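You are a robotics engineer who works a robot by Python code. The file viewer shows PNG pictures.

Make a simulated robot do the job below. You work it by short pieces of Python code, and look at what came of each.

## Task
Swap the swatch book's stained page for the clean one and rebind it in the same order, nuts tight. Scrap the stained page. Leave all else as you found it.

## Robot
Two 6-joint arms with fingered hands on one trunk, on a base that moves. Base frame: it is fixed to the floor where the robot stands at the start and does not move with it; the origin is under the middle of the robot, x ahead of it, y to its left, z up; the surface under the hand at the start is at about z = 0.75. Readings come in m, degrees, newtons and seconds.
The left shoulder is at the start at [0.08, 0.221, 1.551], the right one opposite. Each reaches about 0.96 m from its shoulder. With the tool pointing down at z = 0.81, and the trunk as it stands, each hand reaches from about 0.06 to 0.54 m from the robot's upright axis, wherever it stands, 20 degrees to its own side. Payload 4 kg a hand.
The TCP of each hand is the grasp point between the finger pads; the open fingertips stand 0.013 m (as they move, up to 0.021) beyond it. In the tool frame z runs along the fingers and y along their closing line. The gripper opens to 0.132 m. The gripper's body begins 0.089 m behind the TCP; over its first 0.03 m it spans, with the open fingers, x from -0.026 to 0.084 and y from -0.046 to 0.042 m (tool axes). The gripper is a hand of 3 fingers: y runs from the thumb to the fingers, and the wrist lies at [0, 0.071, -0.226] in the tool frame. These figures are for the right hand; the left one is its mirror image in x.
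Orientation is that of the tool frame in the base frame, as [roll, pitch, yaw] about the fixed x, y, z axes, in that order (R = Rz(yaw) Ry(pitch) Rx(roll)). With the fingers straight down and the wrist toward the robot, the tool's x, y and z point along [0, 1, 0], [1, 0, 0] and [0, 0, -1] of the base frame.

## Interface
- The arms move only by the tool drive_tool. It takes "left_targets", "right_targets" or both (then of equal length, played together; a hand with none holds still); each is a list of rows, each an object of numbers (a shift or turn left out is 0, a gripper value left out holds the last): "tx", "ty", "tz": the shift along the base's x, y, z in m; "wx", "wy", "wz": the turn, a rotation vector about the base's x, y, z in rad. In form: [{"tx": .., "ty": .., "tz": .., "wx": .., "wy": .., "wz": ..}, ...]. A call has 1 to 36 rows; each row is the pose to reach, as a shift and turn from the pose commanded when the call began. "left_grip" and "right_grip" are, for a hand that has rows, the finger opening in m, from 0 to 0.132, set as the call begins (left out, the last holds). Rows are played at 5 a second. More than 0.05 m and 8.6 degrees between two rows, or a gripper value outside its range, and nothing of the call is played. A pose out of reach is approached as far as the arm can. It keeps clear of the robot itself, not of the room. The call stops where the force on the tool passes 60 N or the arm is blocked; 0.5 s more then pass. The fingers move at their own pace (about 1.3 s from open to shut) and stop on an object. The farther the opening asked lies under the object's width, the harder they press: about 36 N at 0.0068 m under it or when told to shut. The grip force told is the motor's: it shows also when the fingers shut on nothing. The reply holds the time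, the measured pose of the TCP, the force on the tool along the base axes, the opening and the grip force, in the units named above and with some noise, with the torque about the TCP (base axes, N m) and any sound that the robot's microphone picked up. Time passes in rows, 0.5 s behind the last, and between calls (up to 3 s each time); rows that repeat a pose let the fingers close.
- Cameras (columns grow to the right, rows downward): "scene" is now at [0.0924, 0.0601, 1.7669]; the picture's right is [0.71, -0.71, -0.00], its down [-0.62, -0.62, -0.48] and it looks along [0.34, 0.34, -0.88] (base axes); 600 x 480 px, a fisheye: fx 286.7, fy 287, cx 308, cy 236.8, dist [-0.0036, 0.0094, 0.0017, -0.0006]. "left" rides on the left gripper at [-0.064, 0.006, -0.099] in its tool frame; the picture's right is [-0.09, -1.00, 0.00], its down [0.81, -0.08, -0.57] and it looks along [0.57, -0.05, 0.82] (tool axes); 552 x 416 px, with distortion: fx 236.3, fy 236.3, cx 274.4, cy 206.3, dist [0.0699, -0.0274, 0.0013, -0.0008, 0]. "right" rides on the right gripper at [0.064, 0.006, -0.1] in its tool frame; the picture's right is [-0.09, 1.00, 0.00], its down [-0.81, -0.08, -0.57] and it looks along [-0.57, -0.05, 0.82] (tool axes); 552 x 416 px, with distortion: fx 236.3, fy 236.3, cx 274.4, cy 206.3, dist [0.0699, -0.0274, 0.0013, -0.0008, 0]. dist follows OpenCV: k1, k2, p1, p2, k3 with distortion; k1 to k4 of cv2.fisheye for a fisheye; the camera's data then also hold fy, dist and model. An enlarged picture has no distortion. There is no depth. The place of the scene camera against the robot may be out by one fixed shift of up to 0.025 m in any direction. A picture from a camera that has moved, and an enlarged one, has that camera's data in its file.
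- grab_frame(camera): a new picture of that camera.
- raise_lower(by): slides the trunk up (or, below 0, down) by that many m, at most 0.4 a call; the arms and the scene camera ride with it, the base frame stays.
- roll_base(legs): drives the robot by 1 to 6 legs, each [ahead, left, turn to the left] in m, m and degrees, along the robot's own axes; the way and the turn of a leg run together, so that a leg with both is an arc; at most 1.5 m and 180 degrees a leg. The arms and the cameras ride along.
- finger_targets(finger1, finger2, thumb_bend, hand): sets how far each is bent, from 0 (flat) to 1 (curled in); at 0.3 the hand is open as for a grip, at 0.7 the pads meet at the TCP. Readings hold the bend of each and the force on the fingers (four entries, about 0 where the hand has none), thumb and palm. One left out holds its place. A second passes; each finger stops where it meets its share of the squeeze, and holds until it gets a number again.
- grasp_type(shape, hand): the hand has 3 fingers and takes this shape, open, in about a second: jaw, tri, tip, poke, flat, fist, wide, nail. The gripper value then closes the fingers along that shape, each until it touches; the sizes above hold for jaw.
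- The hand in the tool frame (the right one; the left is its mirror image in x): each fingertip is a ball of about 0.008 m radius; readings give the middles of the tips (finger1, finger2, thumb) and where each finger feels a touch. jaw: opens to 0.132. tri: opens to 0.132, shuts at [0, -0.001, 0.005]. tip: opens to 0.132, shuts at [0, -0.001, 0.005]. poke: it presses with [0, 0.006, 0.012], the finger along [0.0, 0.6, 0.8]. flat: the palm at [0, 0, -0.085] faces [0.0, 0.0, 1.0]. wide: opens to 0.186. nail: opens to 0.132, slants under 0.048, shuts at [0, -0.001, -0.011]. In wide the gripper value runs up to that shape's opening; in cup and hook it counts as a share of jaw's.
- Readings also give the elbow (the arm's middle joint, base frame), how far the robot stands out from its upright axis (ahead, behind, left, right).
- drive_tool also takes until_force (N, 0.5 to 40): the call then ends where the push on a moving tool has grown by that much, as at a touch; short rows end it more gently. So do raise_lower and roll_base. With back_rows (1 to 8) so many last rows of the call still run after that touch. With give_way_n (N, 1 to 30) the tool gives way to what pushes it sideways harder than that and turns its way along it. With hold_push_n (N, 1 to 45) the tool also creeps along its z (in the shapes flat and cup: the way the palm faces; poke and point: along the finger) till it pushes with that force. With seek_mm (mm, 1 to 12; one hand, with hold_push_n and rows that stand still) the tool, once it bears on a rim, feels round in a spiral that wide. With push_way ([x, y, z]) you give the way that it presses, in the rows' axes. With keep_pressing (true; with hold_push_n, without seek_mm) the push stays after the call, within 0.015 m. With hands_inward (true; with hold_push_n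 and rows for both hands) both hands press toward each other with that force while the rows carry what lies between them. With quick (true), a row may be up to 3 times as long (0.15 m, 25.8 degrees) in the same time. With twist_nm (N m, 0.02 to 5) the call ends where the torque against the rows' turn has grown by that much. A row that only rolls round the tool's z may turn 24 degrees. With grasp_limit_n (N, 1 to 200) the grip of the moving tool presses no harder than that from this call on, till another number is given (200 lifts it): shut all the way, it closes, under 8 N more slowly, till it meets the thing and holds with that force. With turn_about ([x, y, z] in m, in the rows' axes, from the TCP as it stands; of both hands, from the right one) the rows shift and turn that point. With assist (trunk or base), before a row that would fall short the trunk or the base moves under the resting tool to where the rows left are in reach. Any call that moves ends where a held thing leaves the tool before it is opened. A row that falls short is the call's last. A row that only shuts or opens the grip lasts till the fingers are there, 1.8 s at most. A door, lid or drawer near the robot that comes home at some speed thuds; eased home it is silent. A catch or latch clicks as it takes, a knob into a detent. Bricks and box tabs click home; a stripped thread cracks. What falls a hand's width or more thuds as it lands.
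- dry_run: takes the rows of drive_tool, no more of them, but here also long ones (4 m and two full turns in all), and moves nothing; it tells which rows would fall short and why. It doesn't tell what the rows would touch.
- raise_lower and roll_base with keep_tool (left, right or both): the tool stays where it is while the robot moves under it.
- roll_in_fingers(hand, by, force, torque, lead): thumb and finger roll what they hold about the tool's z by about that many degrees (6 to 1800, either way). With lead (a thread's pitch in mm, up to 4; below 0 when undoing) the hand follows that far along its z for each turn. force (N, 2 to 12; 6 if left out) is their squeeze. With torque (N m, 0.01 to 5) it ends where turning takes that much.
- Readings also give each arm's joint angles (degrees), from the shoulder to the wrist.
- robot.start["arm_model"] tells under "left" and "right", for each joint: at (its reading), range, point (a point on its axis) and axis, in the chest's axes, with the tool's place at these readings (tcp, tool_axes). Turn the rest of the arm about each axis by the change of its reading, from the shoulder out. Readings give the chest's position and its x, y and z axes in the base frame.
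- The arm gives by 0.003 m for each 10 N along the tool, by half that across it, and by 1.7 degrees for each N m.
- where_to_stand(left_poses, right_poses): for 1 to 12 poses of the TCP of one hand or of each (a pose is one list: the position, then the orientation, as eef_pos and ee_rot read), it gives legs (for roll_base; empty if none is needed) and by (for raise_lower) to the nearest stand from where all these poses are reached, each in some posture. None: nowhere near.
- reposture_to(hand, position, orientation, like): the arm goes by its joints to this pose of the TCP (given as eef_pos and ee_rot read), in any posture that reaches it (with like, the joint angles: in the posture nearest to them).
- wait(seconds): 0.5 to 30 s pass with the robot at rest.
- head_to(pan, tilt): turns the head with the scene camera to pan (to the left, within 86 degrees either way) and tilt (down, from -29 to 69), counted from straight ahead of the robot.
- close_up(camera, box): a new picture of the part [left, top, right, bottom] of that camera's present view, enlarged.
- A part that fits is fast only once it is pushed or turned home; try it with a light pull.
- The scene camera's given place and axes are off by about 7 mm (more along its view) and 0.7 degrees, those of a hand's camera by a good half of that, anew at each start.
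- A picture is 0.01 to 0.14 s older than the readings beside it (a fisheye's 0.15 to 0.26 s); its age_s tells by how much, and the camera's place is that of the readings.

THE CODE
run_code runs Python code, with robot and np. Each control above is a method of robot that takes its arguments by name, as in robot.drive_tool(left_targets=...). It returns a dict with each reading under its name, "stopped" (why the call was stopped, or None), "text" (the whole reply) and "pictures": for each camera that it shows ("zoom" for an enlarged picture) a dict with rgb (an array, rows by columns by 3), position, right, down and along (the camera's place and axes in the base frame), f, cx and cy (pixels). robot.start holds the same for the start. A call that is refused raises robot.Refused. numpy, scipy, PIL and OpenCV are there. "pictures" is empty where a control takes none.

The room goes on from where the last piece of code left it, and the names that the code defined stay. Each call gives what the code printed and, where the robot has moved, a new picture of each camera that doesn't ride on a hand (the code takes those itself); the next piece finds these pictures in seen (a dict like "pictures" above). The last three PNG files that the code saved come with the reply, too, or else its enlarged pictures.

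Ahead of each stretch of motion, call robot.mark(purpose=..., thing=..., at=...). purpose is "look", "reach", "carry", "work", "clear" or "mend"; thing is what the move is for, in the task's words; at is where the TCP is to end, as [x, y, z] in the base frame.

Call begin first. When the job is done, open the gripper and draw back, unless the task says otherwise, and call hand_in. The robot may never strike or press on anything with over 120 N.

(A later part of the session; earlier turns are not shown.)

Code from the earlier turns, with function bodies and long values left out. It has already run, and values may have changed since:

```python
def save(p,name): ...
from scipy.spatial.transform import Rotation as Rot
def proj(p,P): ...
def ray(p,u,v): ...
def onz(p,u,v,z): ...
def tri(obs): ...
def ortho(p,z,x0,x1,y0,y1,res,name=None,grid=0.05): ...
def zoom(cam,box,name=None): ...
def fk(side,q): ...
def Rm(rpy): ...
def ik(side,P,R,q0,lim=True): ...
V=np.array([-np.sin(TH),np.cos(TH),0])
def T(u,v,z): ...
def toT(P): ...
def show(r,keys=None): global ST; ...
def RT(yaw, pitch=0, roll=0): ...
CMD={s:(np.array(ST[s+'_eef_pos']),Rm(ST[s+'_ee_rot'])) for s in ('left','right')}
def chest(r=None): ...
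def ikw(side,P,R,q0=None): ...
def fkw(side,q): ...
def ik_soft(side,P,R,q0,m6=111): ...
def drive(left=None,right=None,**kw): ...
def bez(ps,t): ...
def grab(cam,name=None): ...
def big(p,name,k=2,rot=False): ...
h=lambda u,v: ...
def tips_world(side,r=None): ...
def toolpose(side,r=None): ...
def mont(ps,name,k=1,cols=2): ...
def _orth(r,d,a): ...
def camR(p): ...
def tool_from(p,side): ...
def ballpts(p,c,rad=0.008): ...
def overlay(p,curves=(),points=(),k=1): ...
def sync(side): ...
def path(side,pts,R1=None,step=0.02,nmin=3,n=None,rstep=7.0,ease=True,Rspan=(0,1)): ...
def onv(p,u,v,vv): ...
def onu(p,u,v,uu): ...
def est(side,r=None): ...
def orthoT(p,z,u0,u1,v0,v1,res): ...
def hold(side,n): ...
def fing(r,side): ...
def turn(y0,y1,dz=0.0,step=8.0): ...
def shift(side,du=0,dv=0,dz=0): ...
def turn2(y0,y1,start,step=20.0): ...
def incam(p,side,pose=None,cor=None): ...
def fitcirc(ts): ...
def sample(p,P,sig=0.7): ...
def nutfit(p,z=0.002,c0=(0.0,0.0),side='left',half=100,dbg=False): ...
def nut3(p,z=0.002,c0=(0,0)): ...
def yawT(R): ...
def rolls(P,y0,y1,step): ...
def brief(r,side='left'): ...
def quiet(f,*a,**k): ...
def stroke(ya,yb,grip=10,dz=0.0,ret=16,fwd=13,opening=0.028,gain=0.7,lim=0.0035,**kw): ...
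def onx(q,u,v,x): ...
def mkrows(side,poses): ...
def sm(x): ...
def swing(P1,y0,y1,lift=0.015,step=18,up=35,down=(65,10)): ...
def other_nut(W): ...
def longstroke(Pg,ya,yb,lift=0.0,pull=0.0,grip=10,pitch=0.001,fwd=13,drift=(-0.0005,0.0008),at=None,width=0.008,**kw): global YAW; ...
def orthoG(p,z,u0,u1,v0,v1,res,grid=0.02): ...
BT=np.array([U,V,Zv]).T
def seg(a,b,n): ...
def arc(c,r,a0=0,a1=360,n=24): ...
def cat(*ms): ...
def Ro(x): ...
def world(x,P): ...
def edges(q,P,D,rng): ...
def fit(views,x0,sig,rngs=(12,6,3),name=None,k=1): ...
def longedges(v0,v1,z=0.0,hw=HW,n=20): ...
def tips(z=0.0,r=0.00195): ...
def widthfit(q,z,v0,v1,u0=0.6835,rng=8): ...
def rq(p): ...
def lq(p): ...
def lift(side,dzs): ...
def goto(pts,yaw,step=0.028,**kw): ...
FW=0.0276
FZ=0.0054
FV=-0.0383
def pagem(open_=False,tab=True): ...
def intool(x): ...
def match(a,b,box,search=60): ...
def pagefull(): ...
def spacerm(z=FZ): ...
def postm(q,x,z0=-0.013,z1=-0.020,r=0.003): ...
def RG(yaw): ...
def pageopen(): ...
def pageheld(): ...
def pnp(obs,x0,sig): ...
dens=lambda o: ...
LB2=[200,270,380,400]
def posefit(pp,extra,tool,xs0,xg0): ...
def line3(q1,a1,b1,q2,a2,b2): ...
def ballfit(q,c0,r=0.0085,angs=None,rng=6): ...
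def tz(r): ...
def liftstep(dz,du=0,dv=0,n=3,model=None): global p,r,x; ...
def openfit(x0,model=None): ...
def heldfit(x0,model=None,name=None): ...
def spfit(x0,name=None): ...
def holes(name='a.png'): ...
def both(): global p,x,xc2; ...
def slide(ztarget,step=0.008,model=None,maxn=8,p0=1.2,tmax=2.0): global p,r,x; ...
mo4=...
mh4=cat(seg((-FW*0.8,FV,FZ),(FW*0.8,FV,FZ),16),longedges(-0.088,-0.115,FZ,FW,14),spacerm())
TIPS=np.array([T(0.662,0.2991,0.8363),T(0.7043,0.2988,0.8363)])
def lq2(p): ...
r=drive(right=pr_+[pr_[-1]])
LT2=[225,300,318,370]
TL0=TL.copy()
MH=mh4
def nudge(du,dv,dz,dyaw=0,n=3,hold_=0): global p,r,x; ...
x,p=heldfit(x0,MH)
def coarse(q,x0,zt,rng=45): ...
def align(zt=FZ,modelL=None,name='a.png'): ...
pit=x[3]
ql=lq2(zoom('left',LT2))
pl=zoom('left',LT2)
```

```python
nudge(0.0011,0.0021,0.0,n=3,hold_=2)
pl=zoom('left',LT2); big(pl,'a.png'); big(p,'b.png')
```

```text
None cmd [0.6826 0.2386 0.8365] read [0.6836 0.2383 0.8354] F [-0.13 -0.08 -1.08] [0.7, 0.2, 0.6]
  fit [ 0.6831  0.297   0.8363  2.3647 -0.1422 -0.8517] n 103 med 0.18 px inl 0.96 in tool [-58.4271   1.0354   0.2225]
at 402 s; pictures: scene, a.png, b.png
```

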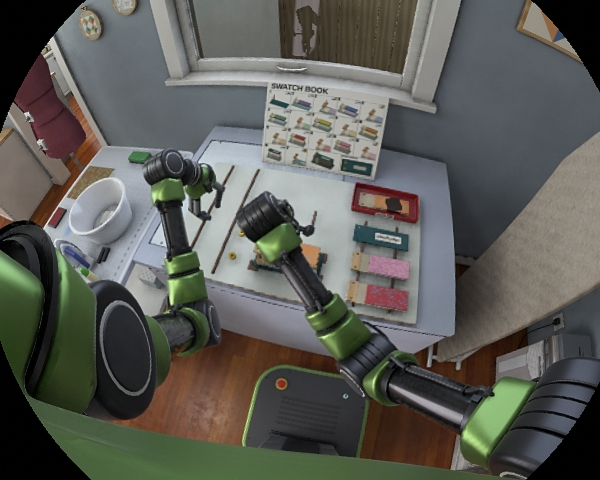

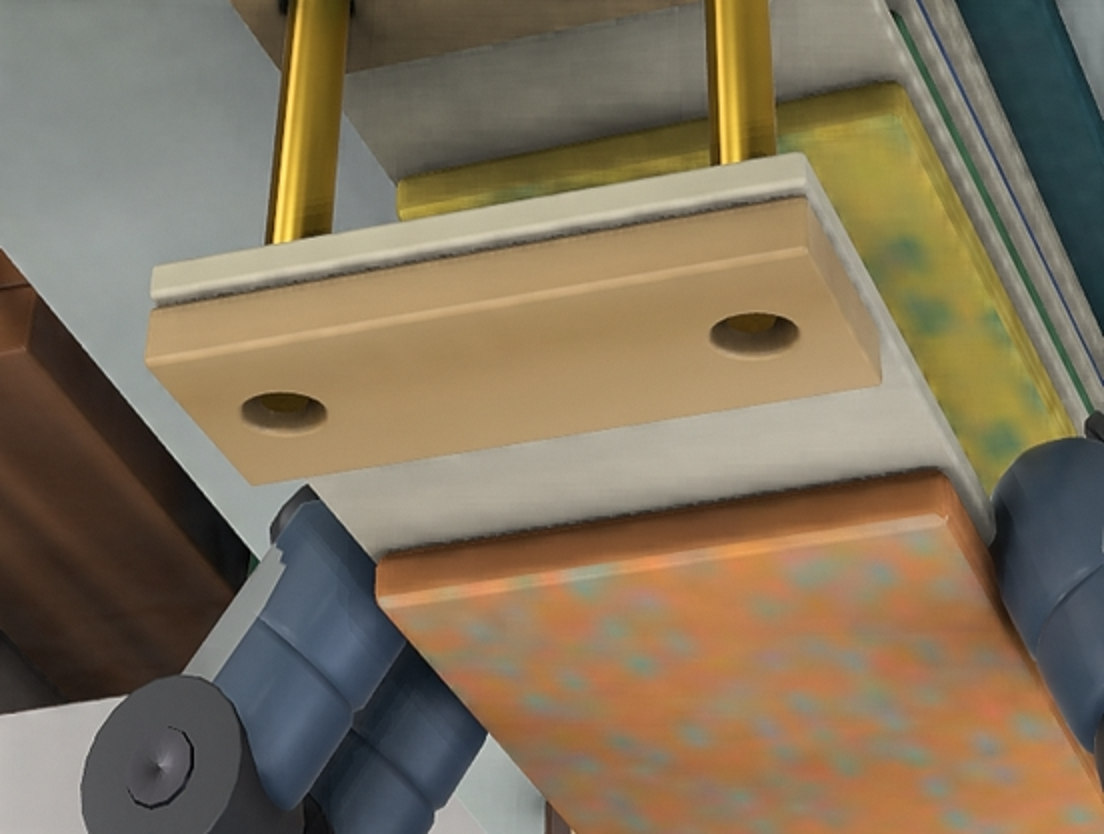

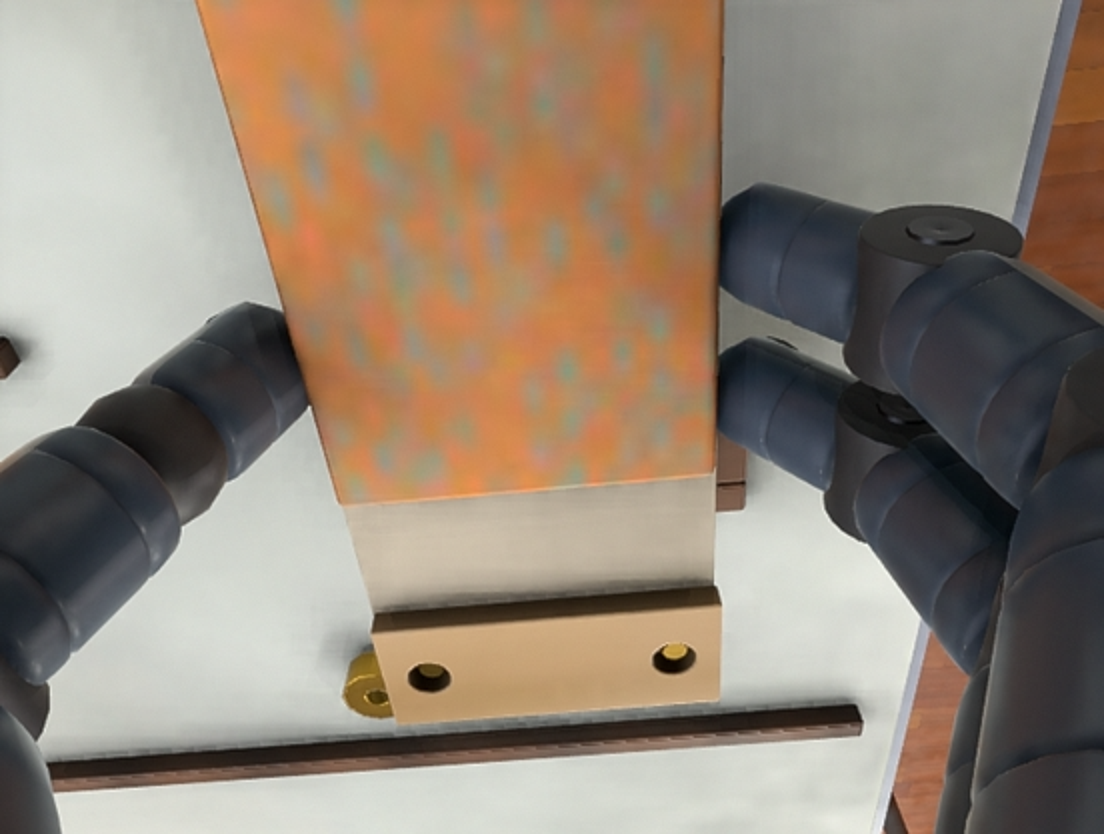

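```python
def slide(ztarget,step=0.008,model=None,maxn=8,p0=1.2,tmax=2.0,d0=(0,0)):
    """move the held page along the posts, easing sideways as they push; stops if the grip looks wrong"""
    global x,r,p
    d=np.array(d0,float); k=0
    while abs(toT(CMD['right'][0])[2]-ztarget)>1e-4 and k<maxn:
        k+=1; P,R=CMD['right']; dz=np.clip(ztarget-P[2],-step,step)
        if abs(ztarget-P[2]-dz)<0.003: dz=ztarget-P[2]
        if abs(x[3]-p0)>2.8 and k>1:
            dz=0
            if not d.any(): return False
        D=T(d[0],d[1],0); ps=[(P+D+[0,0,dz*f],R) for f in (0.25,0.65,1,1,1)]
        r=quiet(drive,right=ps); x0=x.copy(); x0[:3]+=[d[0],d[1],dz]; x,p=heldfit(x0,model)
        F=BT.T@np.array(r.get('right_mean force') or r['right_wrist_force']); t=tz(r)
        print('    cmd',toT(CMD['right'][0]),r['stopped'],toT(r['right_eef_pos']),'meanF',F.round(2),'touch dz',t,'w',r['right_grip_width'])
        if r['stopped'] or any(a is None or abs(a)>tmax for a in t) or abs(x[3]-p0)>6.5: return False
        drag=abs(x[3]-p0)>1.2
        d=np.clip(np.where(np.abs(F[:2])>(0.3 if drag else 0.8),F[:2]*0.0006,0),-0.001,0.001)
    return abs(toT(CMD['right'][0])[2]-ztarget)<2e-4
ok=slide(0.8065,step=0.0075,model=mh4,p0=1.5,d0=(0,0.0004)); print(ok); big(p,'b.png'); FL_=zoom('left',LB2); big(FL_,'a.png')
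```

```text
fit [ 0.6829  0.297   0.8329  6.2587 -0.5219 -0.8858] n 103 med 0.27 px inl 0.96 in tool [-58.0302   1.2138  -3.8939]
    cmd [0.6826 0.239  0.829 ] None [0.6829 0.2399 0.8279] meanF [-0.1  -0.44 -0.01] touch dz [1.1, -0.7, -0.1] w 0.0542
  fit [ 0.6829  0.2966  0.8329  6.3635 -0.3303 -0.8041] n 103 med 0.22 px inl 0.93 in tool [-57.9477   1.2213  -3.8761]
    cmd [0.6826 0.2387 0.829 ] None [0.6829 0.2397 0.8279] meanF [-0.31  0.09  0.01] touch dz [0.0, 0.0, -0.1] w 0.0542
  fit [ 0.6827  0.2967  0.8328  6.3723 -0.36   -0.7981] n 103 med 0.22 px inl 0.94 in tool [-57.9611   1.2131  -3.8372]
    cmd [0.6824 0.2387 0.829 ] None [0.6829 0.2397 0.8279] meanF [-0.57 -0.07  0.2 ] touch dz [-0.3, -0.3, 0.1] w 0.0542
  fit [ 0.6826  0.297   0.8287  2.5249 -0.4341 -1.0169] n 103 med 0.23 px inl 0.91 in tool [-58.3546   0.9221   0.2497]
    cmd [0.6821 0.2387 0.829 ] None [0.6819 0.2373 0.8283] meanF [ 0.19  0.05 -0.22] touch dz [0.4, -0.3, -0.1] w 0.0542
  fit [ 0.6812  0.2993  0.8207  3.3657  1.3269 -0.2287] n 84 med 0.48 px inl 0.63 in tool [-60.5651   2.4337   0.8596]
    cmd [0.6821 0.2387 0.8215] None [0.6823 0.2388 0.8224] meanF [-0.05 -0.68  0.23] touch dz [1.8, -0.1, 0.1] w 0.0542
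  fit [ 0.6826  0.2959  0.815   2.5066 -0.674  -1.4633] n 100 med 0.27 px inl 0.94 in tool [-57.6117   0.9971  -1.0349]
    cmd [0.6821 0.2383 0.814 ] None [0.682  0.2381 0.8129] meanF [ 0.51  0.04 -0.34] touch dz [0.5, -0.1, -0.2] w 0.0542
  fit [ 0.6825  0.2955  0.8042 -1.3878 -0.4879 -1.503 ] n 99 med 0.31 px inl 0.96 in tool [-57.1711   1.0361   2.2778]
    cmd [0.6821 0.2383 0.8065] None [0.683  0.2389 0.8066] meanF [-0.13  0.28 -0.13] touch dz [1.3, -0.5, -0.4] w 0.0543
True
at 410 s; pictures: scene, b.png, a.png
```

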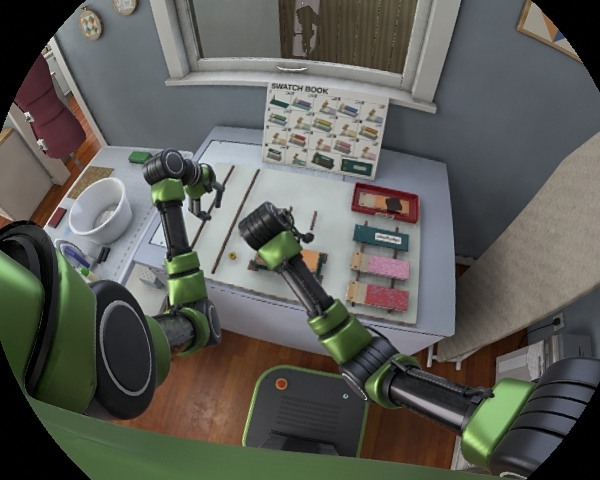

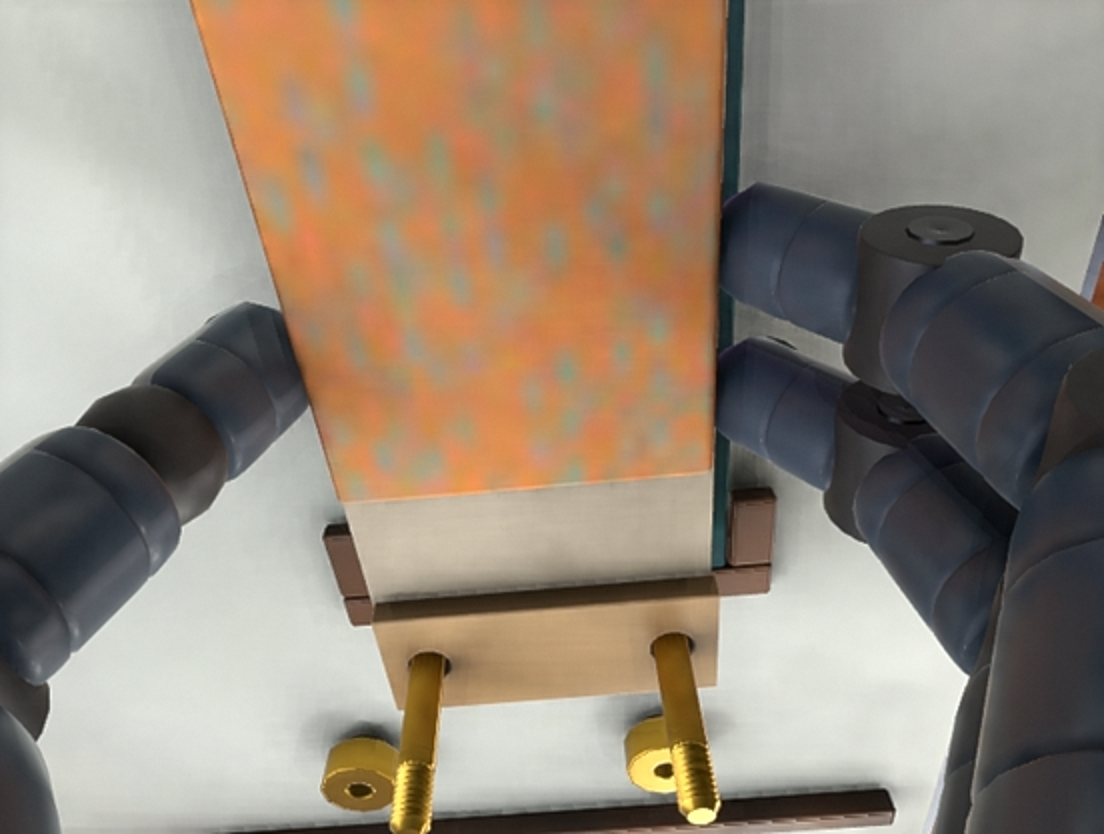

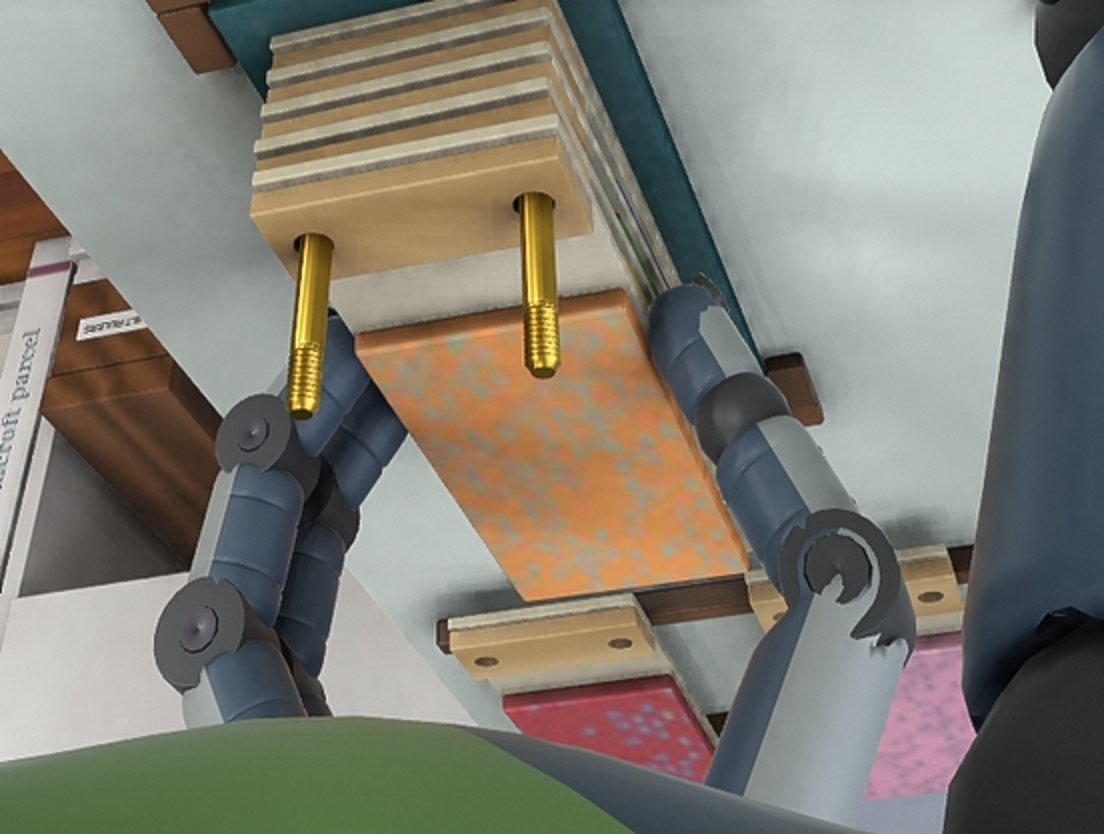

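```python
robot.mark(purpose='clear',thing='clean page',at=[float(v) for v in CMD['right'][0]+[0,0,0.02]])
r=quiet(drive,right=lift('right',[0.0,0.0005,0.004,0.013]),right_grip=0.068); print(r['stopped'])
robot.mark(purpose='reach',thing='red page',at=[float(v) for v in T(0.628,-0.015,0.7765)])
pr_=path('right',[(0.681,0.225,0.842),(0.628,-0.015,0.830),(0.628,-0.015,0.782)],R1=RT(-90.9,pitch=0.4),step=0.028)
r=drive(right=pr_+[pr_[-1]])
x,p=openfit(np.array([0.6287,0.0368,0.7733,0,0,-1.0]),mo4); big(p,'b.png'); FL_=zoom('left',LB2); big(FL_,'a.png')
```

```text
None
t 416.2 stopped: None
R T [ 0.6287 -0.0157  0.7824] rot [179.4, -0.2, -81.1] F [0.2, -0.2, 0.2] M [-0.02, 0.0, -0.03] w 0.0671 gf 0.0 q [-26.7, -11.2, 0.0, 126.1, -18.0, -79.5, -154.2]
  open fit [ 0.6272  0.0367  0.773   0.0016 -0.0082 -0.6947] n 111 med 0.23 px inl 0.99 in tool [-51.6973   1.5785   9.0455]
at 416 s; pictures: scene, b.png, a.png
```

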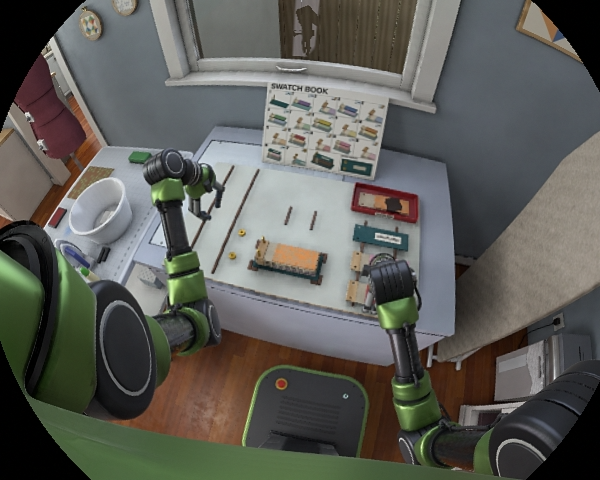

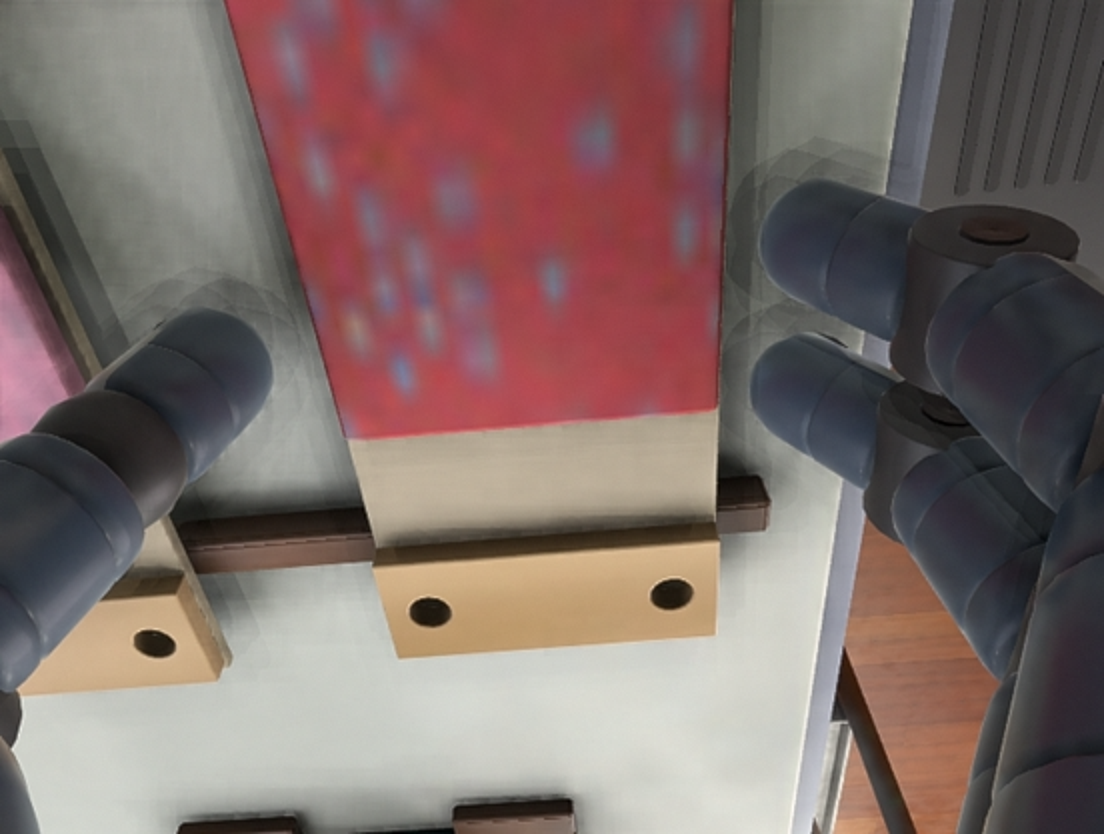

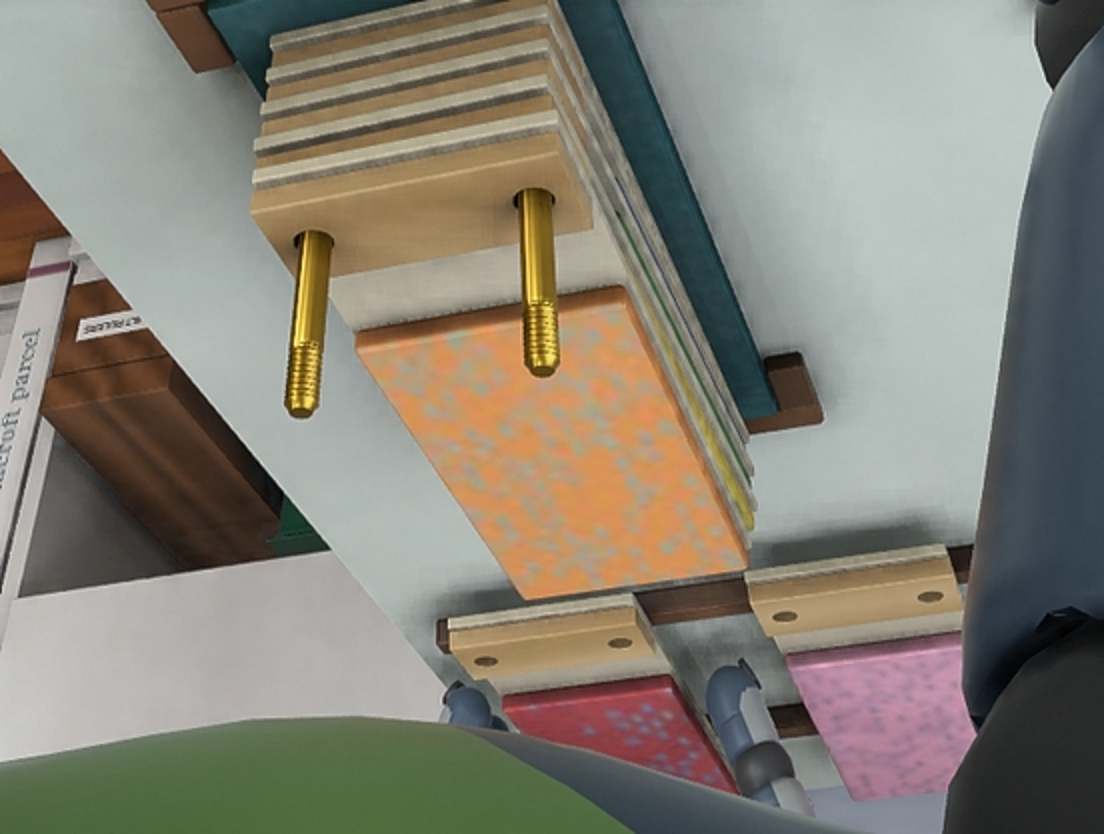

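```python
def settle_and_close(model,heldmodel,zt=0.003,tol=0.00085,width=0.051,force=6):
    global r,x,p
    for k in range(3):
        I=intool(x); P,R=CMD['right']; uc=x[0]+np.tan(np.radians(x[5]))*(x[1]-toT(P)[1])
        du=uc-toT(P)[0]; dz=zt-I[2]
        if k and abs(dz)<tol and abs(du)<0.0013: break
        fs=(0.4,0.8,1,1) if k==0 else (1,1); g=0.95 if k==0 else 0.8
        r=quiet(drive,right=[(P+T(du*0.7,0,dz*g)*f,R) for f in fs],right_grip=0.064); print(r['stopped'],toT(r['right_eef_pos']),r['right_wrist_force'],r['right_touch'])
        x,p=openfit(x,model)
    if abs(zt-intool(x)[2])>tol+0.0002: return False
    r=quiet(drive,right=hold('right',4),right_grip=width,grasp_limit_n=force); t=tz(r); print('closed',r['right_grip_width'],r['right_finger forces'],t,r.get('right_mean force'))
    x,p=heldfit(x,heldmodel,'b.png'); return all(a is not None and abs(a)<1.3 for a in t)
mh5=cat(seg((-FW*0.8,FV,FZ),(FW*0.8,FV,FZ),16),longedges(-0.080,-0.110,FZ,FW,14),spacerm())
ok=settle_and_close(mo4,mh5); print(ok)
if ok:
    robot.mark(purpose='carry',thing='red page with its spacer',at=[float(v) for v in T(0.6825,0.245,0.814)])
    r=drive(right=lift('right',[0.002,0.006,0.011,0.015])); x0=x.copy(); x0[2]+=0.015; x,p=heldfit(x0,mh5,'b.png'); print(tz(r))
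    zoom('right',[225,215,345,305],'a.png')
```

```text
Traceback (most recent call last):
  File "code169", line 14, in <module>
    ok=settle_and_close(mo4,mh5); print(ok)
  File "code169", line 8, in settle_and_close
    r=quiet(drive,right=[(P+T(du*0.7,0,dz*g)*f,R) for f in fs],right_grip=0.064); print(r['stopped'],toT(r['right_eef_pos']),r['right_wrist_force'],r['right_touch'])
                                                                                                                                                    ~^^^^^^^^^^^^^^^
KeyError: 'right_touch'
at 417 s; pictures: scene
```

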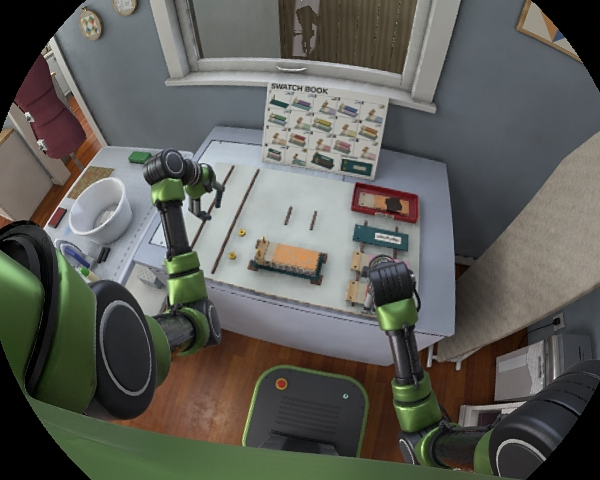

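```python
def settle_and_close(model,heldmodel,zt=0.003,tol=0.00085,width=0.051,force=6):
    global r,x,p
    for k in range(4):
        I=intool(x); P,R=CMD['right']; uc=x[0]+np.tan(np.radians(x[5]))*(x[1]-toT(P)[1])
        du=uc-toT(P)[0]; dz=zt-I[2]
        if (abs(dz)<tol and abs(du)<0.0014) or k==3: break
        big_=abs(dz)>0.003; fs=(0.4,0.8,1,1) if big_ else (1,1); g=0.95 if big_ else 0.8
        r=quiet(drive,right=[(P+T(du*0.7,0,dz*g)*f,R) for f in fs],**({'right_grip':0.064} if big_ else {})); print(r['stopped'],toT(r['right_eef_pos']),r['right_wrist_force'],r.get('right_touch'))
        x,p=openfit(x,model)
    if abs(zt-intool(x)[2])>tol+0.0002: return False
    r=quiet(drive,right=hold('right',4),right_grip=width,grasp_limit_n=force); t=tz(r); print('closed',r['right_grip_width'],r['right_finger forces'],t,r.get('right_mean force'))
    x,p=heldfit(x,heldmodel,'b.png'); return all(a is not None and abs(a)<1.3 for a in t)
print(toT(r['right_eef_pos']),r['right_wrist_force'])
x,p=openfit(x,mo4)
ok=settle_and_close(mo4,mh5); print(ok)
if ok:
    robot.mark(purpose='carry',thing='red page with its spacer',at=[float(v) for v in T(0.6825,0.245,0.814)])
    r=drive(right=lift('right',[0.002,0.006,0.011,0.015])); x0=x.copy(); x0[2]+=0.015; x,p=heldfit(x0,mh5,'b.png'); print(tz(r))
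    zoom('right',[225,215,345,305],'a.png')
```

```text
[ 0.6267 -0.014   0.7774] [0.6, -0.1, -0.2]
  open fit [ 0.6279  0.0357  0.7727  0.0033 -0.0123 -0.7462] n 111 med 0.18 px inl 1.00 in tool [-50.7175  -0.1173   3.5439]
closed 0.0545 [2.5, 2.6, 0.0, 0.0, 5.1, 0.0] [0.3, 0.1, -0.7] [0.09, 0.04, 0.18]
  fit [ 0.6274  0.0355  0.7733 -0.2389 -0.6809 -0.8556] n 102 med 0.20 px inl 1.00 in tool [-50.4982   0.3075   2.9979]
True
t 419.7 stopped: None
R T [ 0.6273 -0.0148  0.7905] rot [179.5, -0.2, -81.1] F [-0.2, 0.3, 0.0] M [0.04, 0.01, 0.01] w 0.0545 gf 6.0 q [-27.1, -10.9, 0.0, 127.5, -18.2, -81.1, -154.3]
  fit [ 0.6275  0.0354  0.7896  1.327  -1.0963 -0.9725] n 102 med 0.21 px inl 1.00 in tool [-50.4088   0.299    1.6417]
[0.1, -0.1, 0.0]
at 420 s; pictures: scene, b.png, a.png
```

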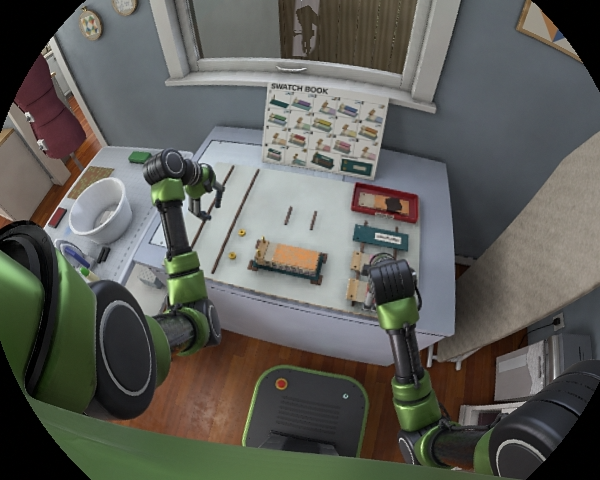

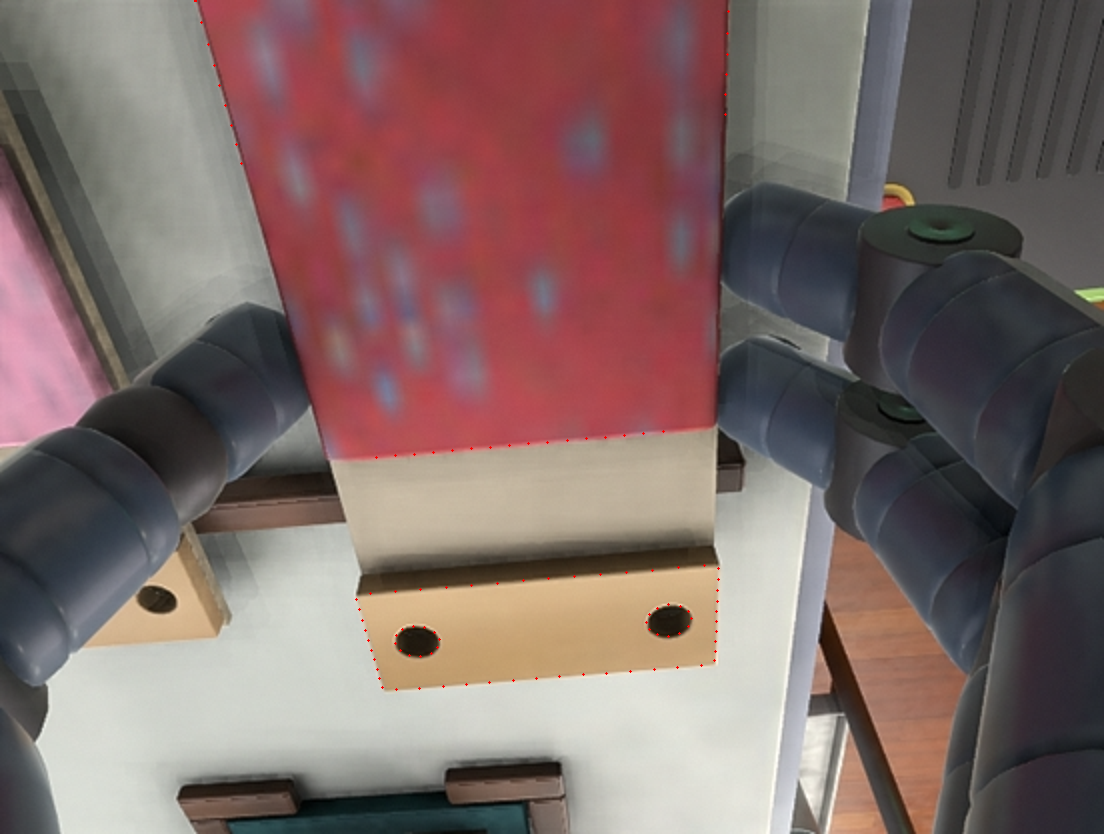

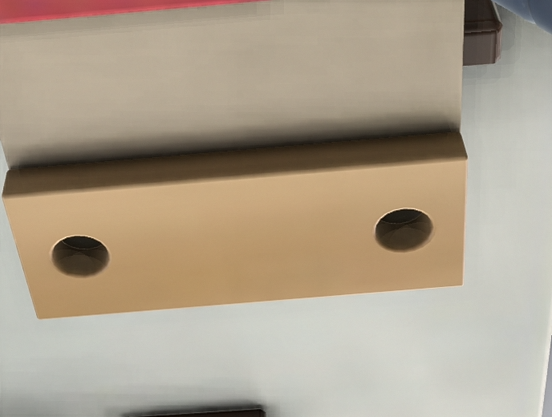

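```python
def tobook(zh=0.8445,hole=(0.6826,0.2970),yawt=-0.9,via=None):
    global r,x,p
    P,R=CMD['right']; HT=intool(x)
    Rn=Rot.from_euler('z',yawt-x[5],degrees=True).as_matrix()@Rot.from_rotvec(V*np.radians(-0.2-x[4])).as_matrix()@R
    H=T(hole[0],hole[1],zh); P1=toT(H-Rn@HT); P0=toT(P)
    pts=via or [(P0[0]+0.15*(P1[0]-P0[0]),P0[1]+0.015,0.850)]
    pr_=path('right',pts+[(P1[0],P1[1],0.860),tuple(P1)],R1=Rn,step=0.021)
    r=drive(right=pr_+[pr_[-1]]); print(tz(r))
    x0=x.copy(); x0[:3]=toT(H); x0[4]=-0.2; x0[5]=yawt; x,p=heldfit(x0,MH,'b.png')
MH=mh5; TL=TL0+np.array([0.0001,0.0016,0])
tobook(); off,yw,zm=align()
```

```text
t 424.3 stopped: None
R T [0.6816 0.2467 0.8468] rot [179.1, -0.2, -81.1] F [-0.4, 0.2, -0.3] M [0.04, 0.02, 0.04] w 0.0543 gf 5.8 q [-51.1, 23.5, 0.0, 95.0, -30.2, -91.9, -135.7]
[0.1, -0.1, -0.1]
  fit [ 0.6826  0.2969  0.8448  1.5705 -0.1469 -0.8899] n 102 med 0.22 px inl 1.00 in tool [-50.3014   0.3244   1.3252]
left fit n 62 med 0.20 px inl 1.00 (np.float64(25.0), 5, 9) holes tri [0.6612 0.2996 0.8481] [0.7036 0.299  0.8485]
tips - holes mm [0.82 1.11] yaw holes -0.98 (left-only -0.99, right -0.89) top z 0.8483
at 424 s; pictures: scene, b.png, a.png
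```

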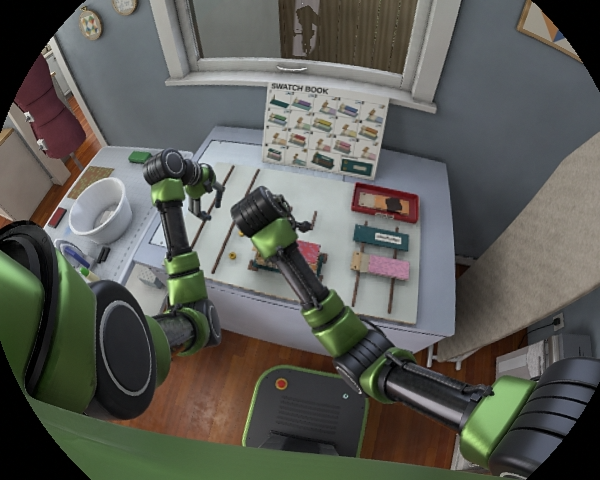

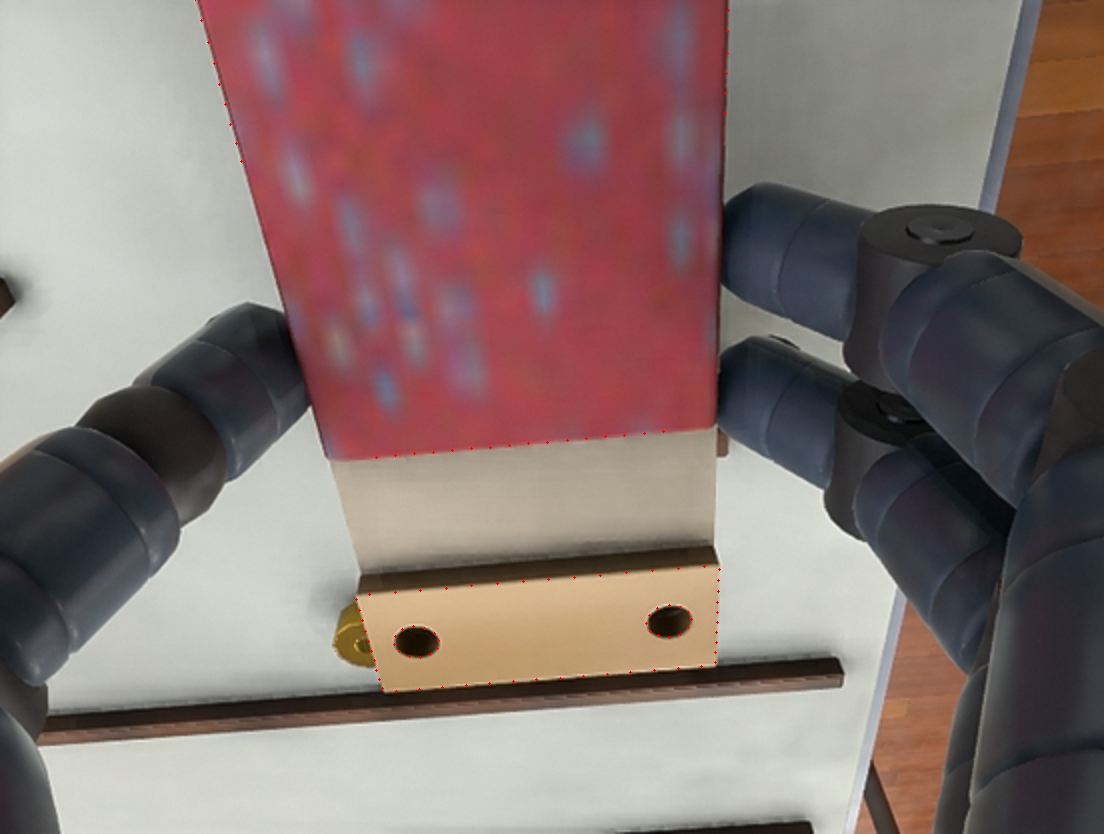

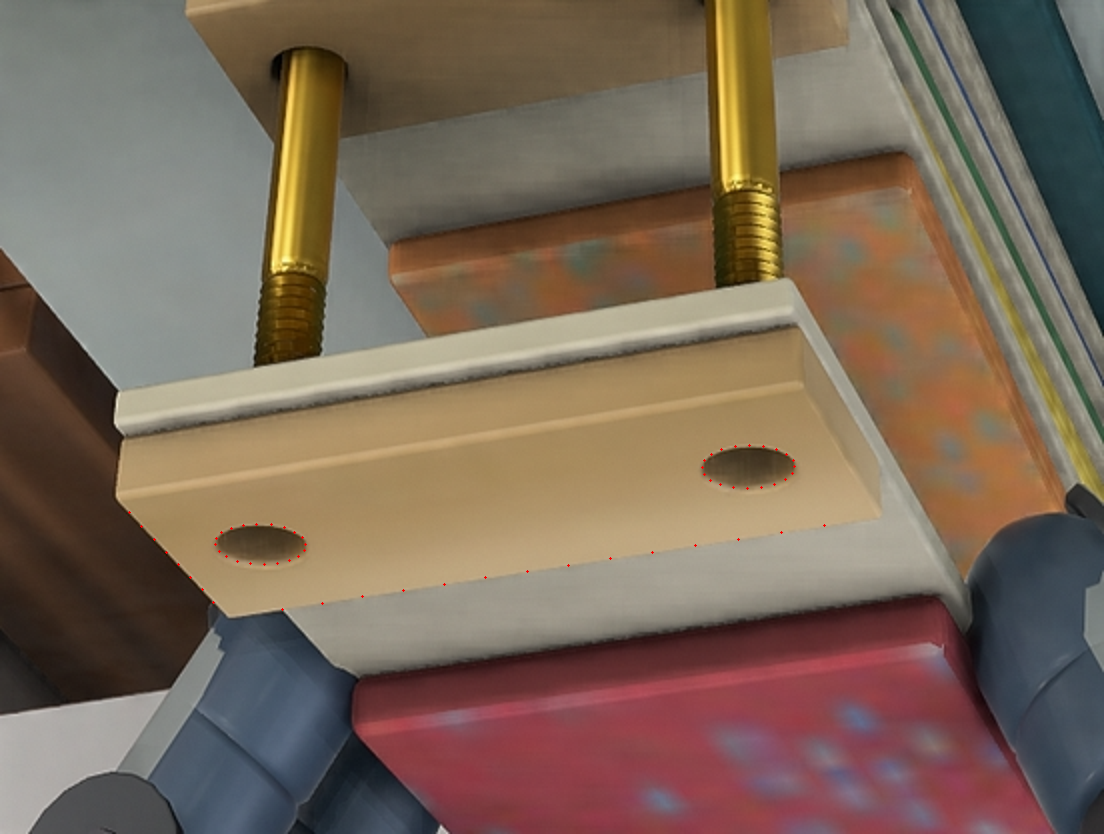

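```python
TLc=TL.copy(); TL=TLc+np.array([0.0003,-0.0009,0])
nudge(0.0005,0.0002,-0.0045); off,yw,zm=align()
```

```text
None cmd [0.6827 0.2468 0.8417] read [0.6833 0.2477 0.842 ] F [-0.46  0.28 -1.  ] [-0.9, 0.1, -0.6]
  fit [ 0.6831  0.297   0.8419  3.3328 -0.1126 -0.9164] n 102 med 0.22 px inl 1.00 in tool [-50.2136   0.3382  -0.2801]
left fit n 62 med 0.23 px inl 1.00 (np.float64(25.0), -1, 1) holes tri [0.6623 0.3008 0.8444] [0.7048 0.3002 0.8447]
tips - holes mm [-0.01 -1.04] yaw holes -0.92 (left-only -0.89, right -0.92) top z 0.8446
at 425 s; pictures: scene, a.png
```

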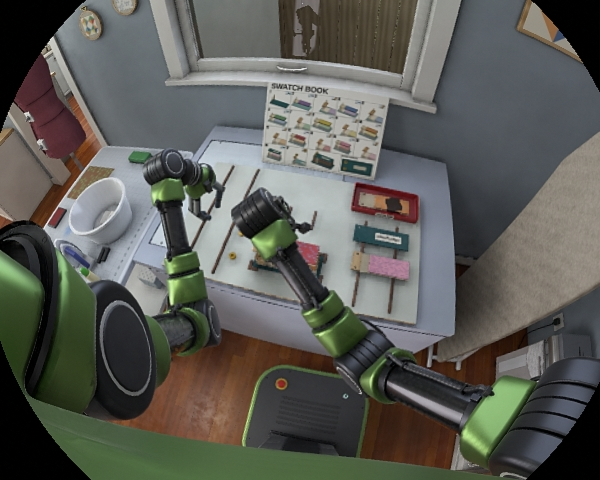

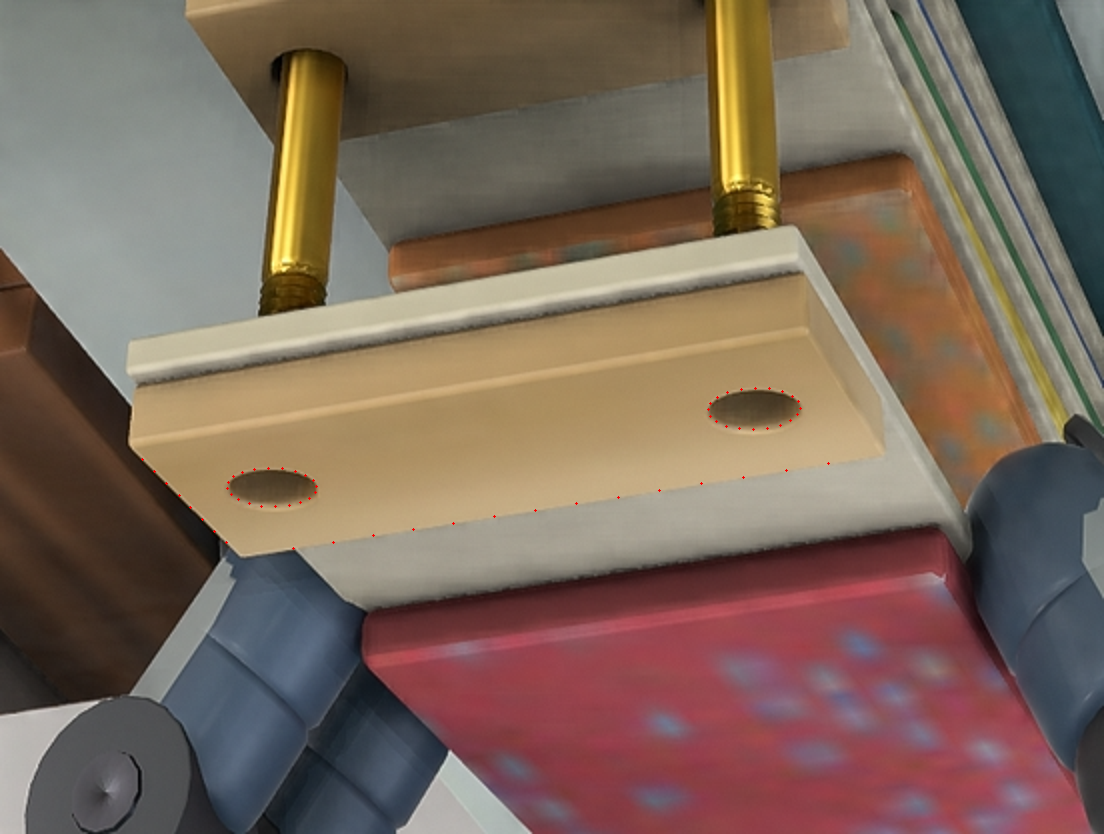

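```python
nudge(0.0,-0.0009,-0.0005,n=2,hold_=1); off,yw,zm=align()
```

```text
None cmd [0.6827 0.2459 0.8412] read [0.6819 0.248  0.8405] F [ 0.15  0.28 -0.9 ] [0.0, 0.4, -1.0]
  fit [ 0.6831  0.2961  0.8418  3.8257 -0.106  -0.8643] n 101 med 0.21 px inl 1.00 in tool [-50.2095   0.3914  -0.6803]
left fit n 62 med 0.22 px inl 1.00 (np.float64(24.479166666666668), 7, 3) holes tri [0.662  0.3    0.8439] [0.7044 0.2997 0.8442]
tips - holes mm [-0.08 -0.41] yaw holes -1.03 (left-only -0.92, right -0.86) top z 0.8441
at 426 s; pictures: scene, a.png
```

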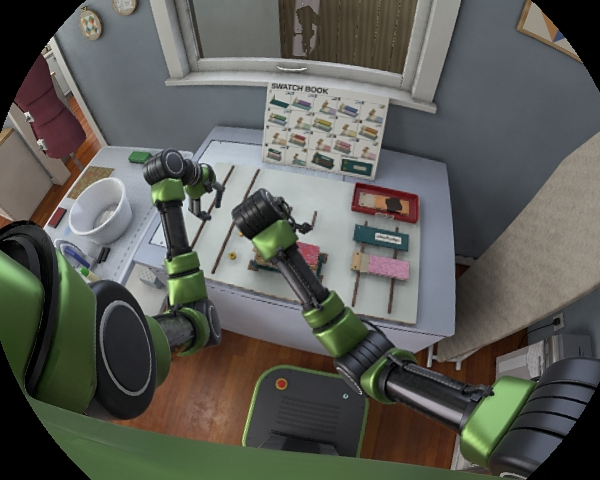

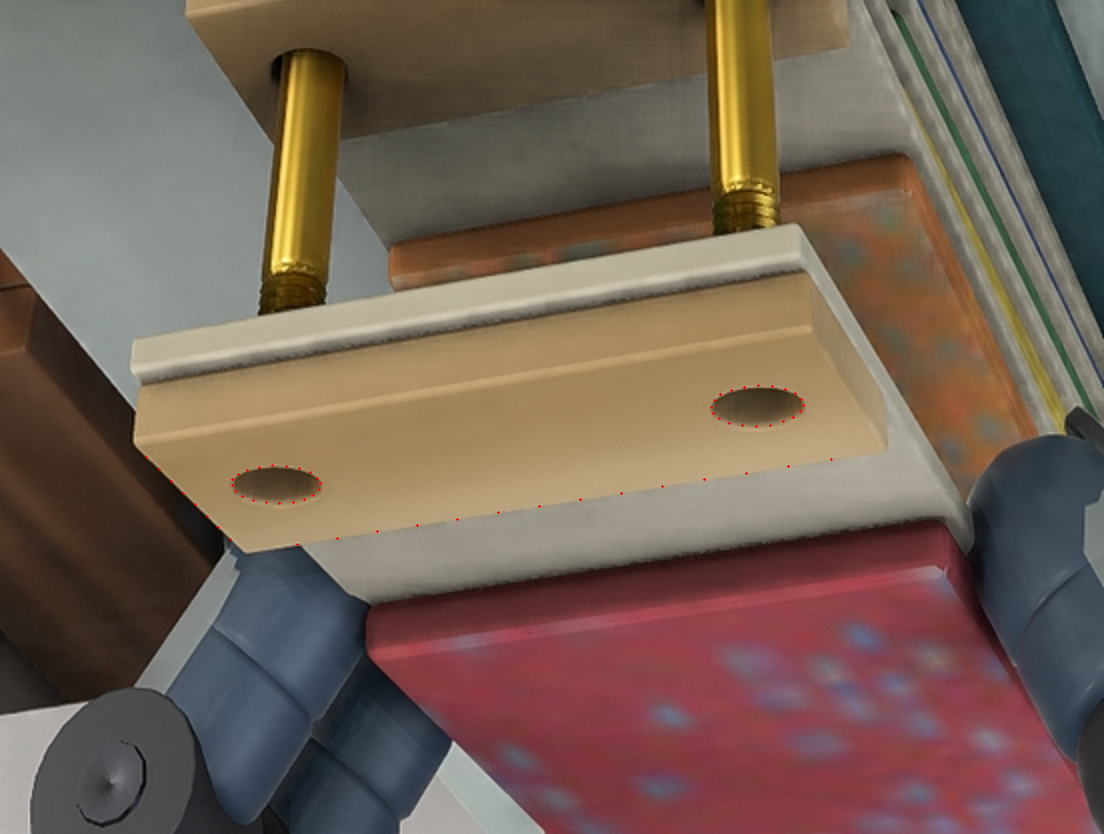

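```python
nudge(-0.0001,-0.0008,0.0,n=2,hold_=1); off,yw,zm=align()
```

```text
None cmd [0.6826 0.2451 0.8412] read [0.6828 0.2448 0.8403] F [-0.44  0.38 -0.5 ] [-0.1, 0.4, -0.9]
  fit [ 0.683   0.2954  0.84    1.8115 -0.1257 -0.8979] n 102 med 0.18 px inl 1.00 in tool [-50.3184   0.3138   1.1181]
left fit n 62 med 0.22 px inl 1.00 (np.float64(25.0), 1, 5) holes tri [0.662  0.2984 0.8422] [0.7043 0.2977 0.8426]
tips - holes mm [0.44 1.48] yaw holes -0.96 (left-only -1.04, right -0.90) top z 0.8424
at 427 s; pictures: scene, a.png
```

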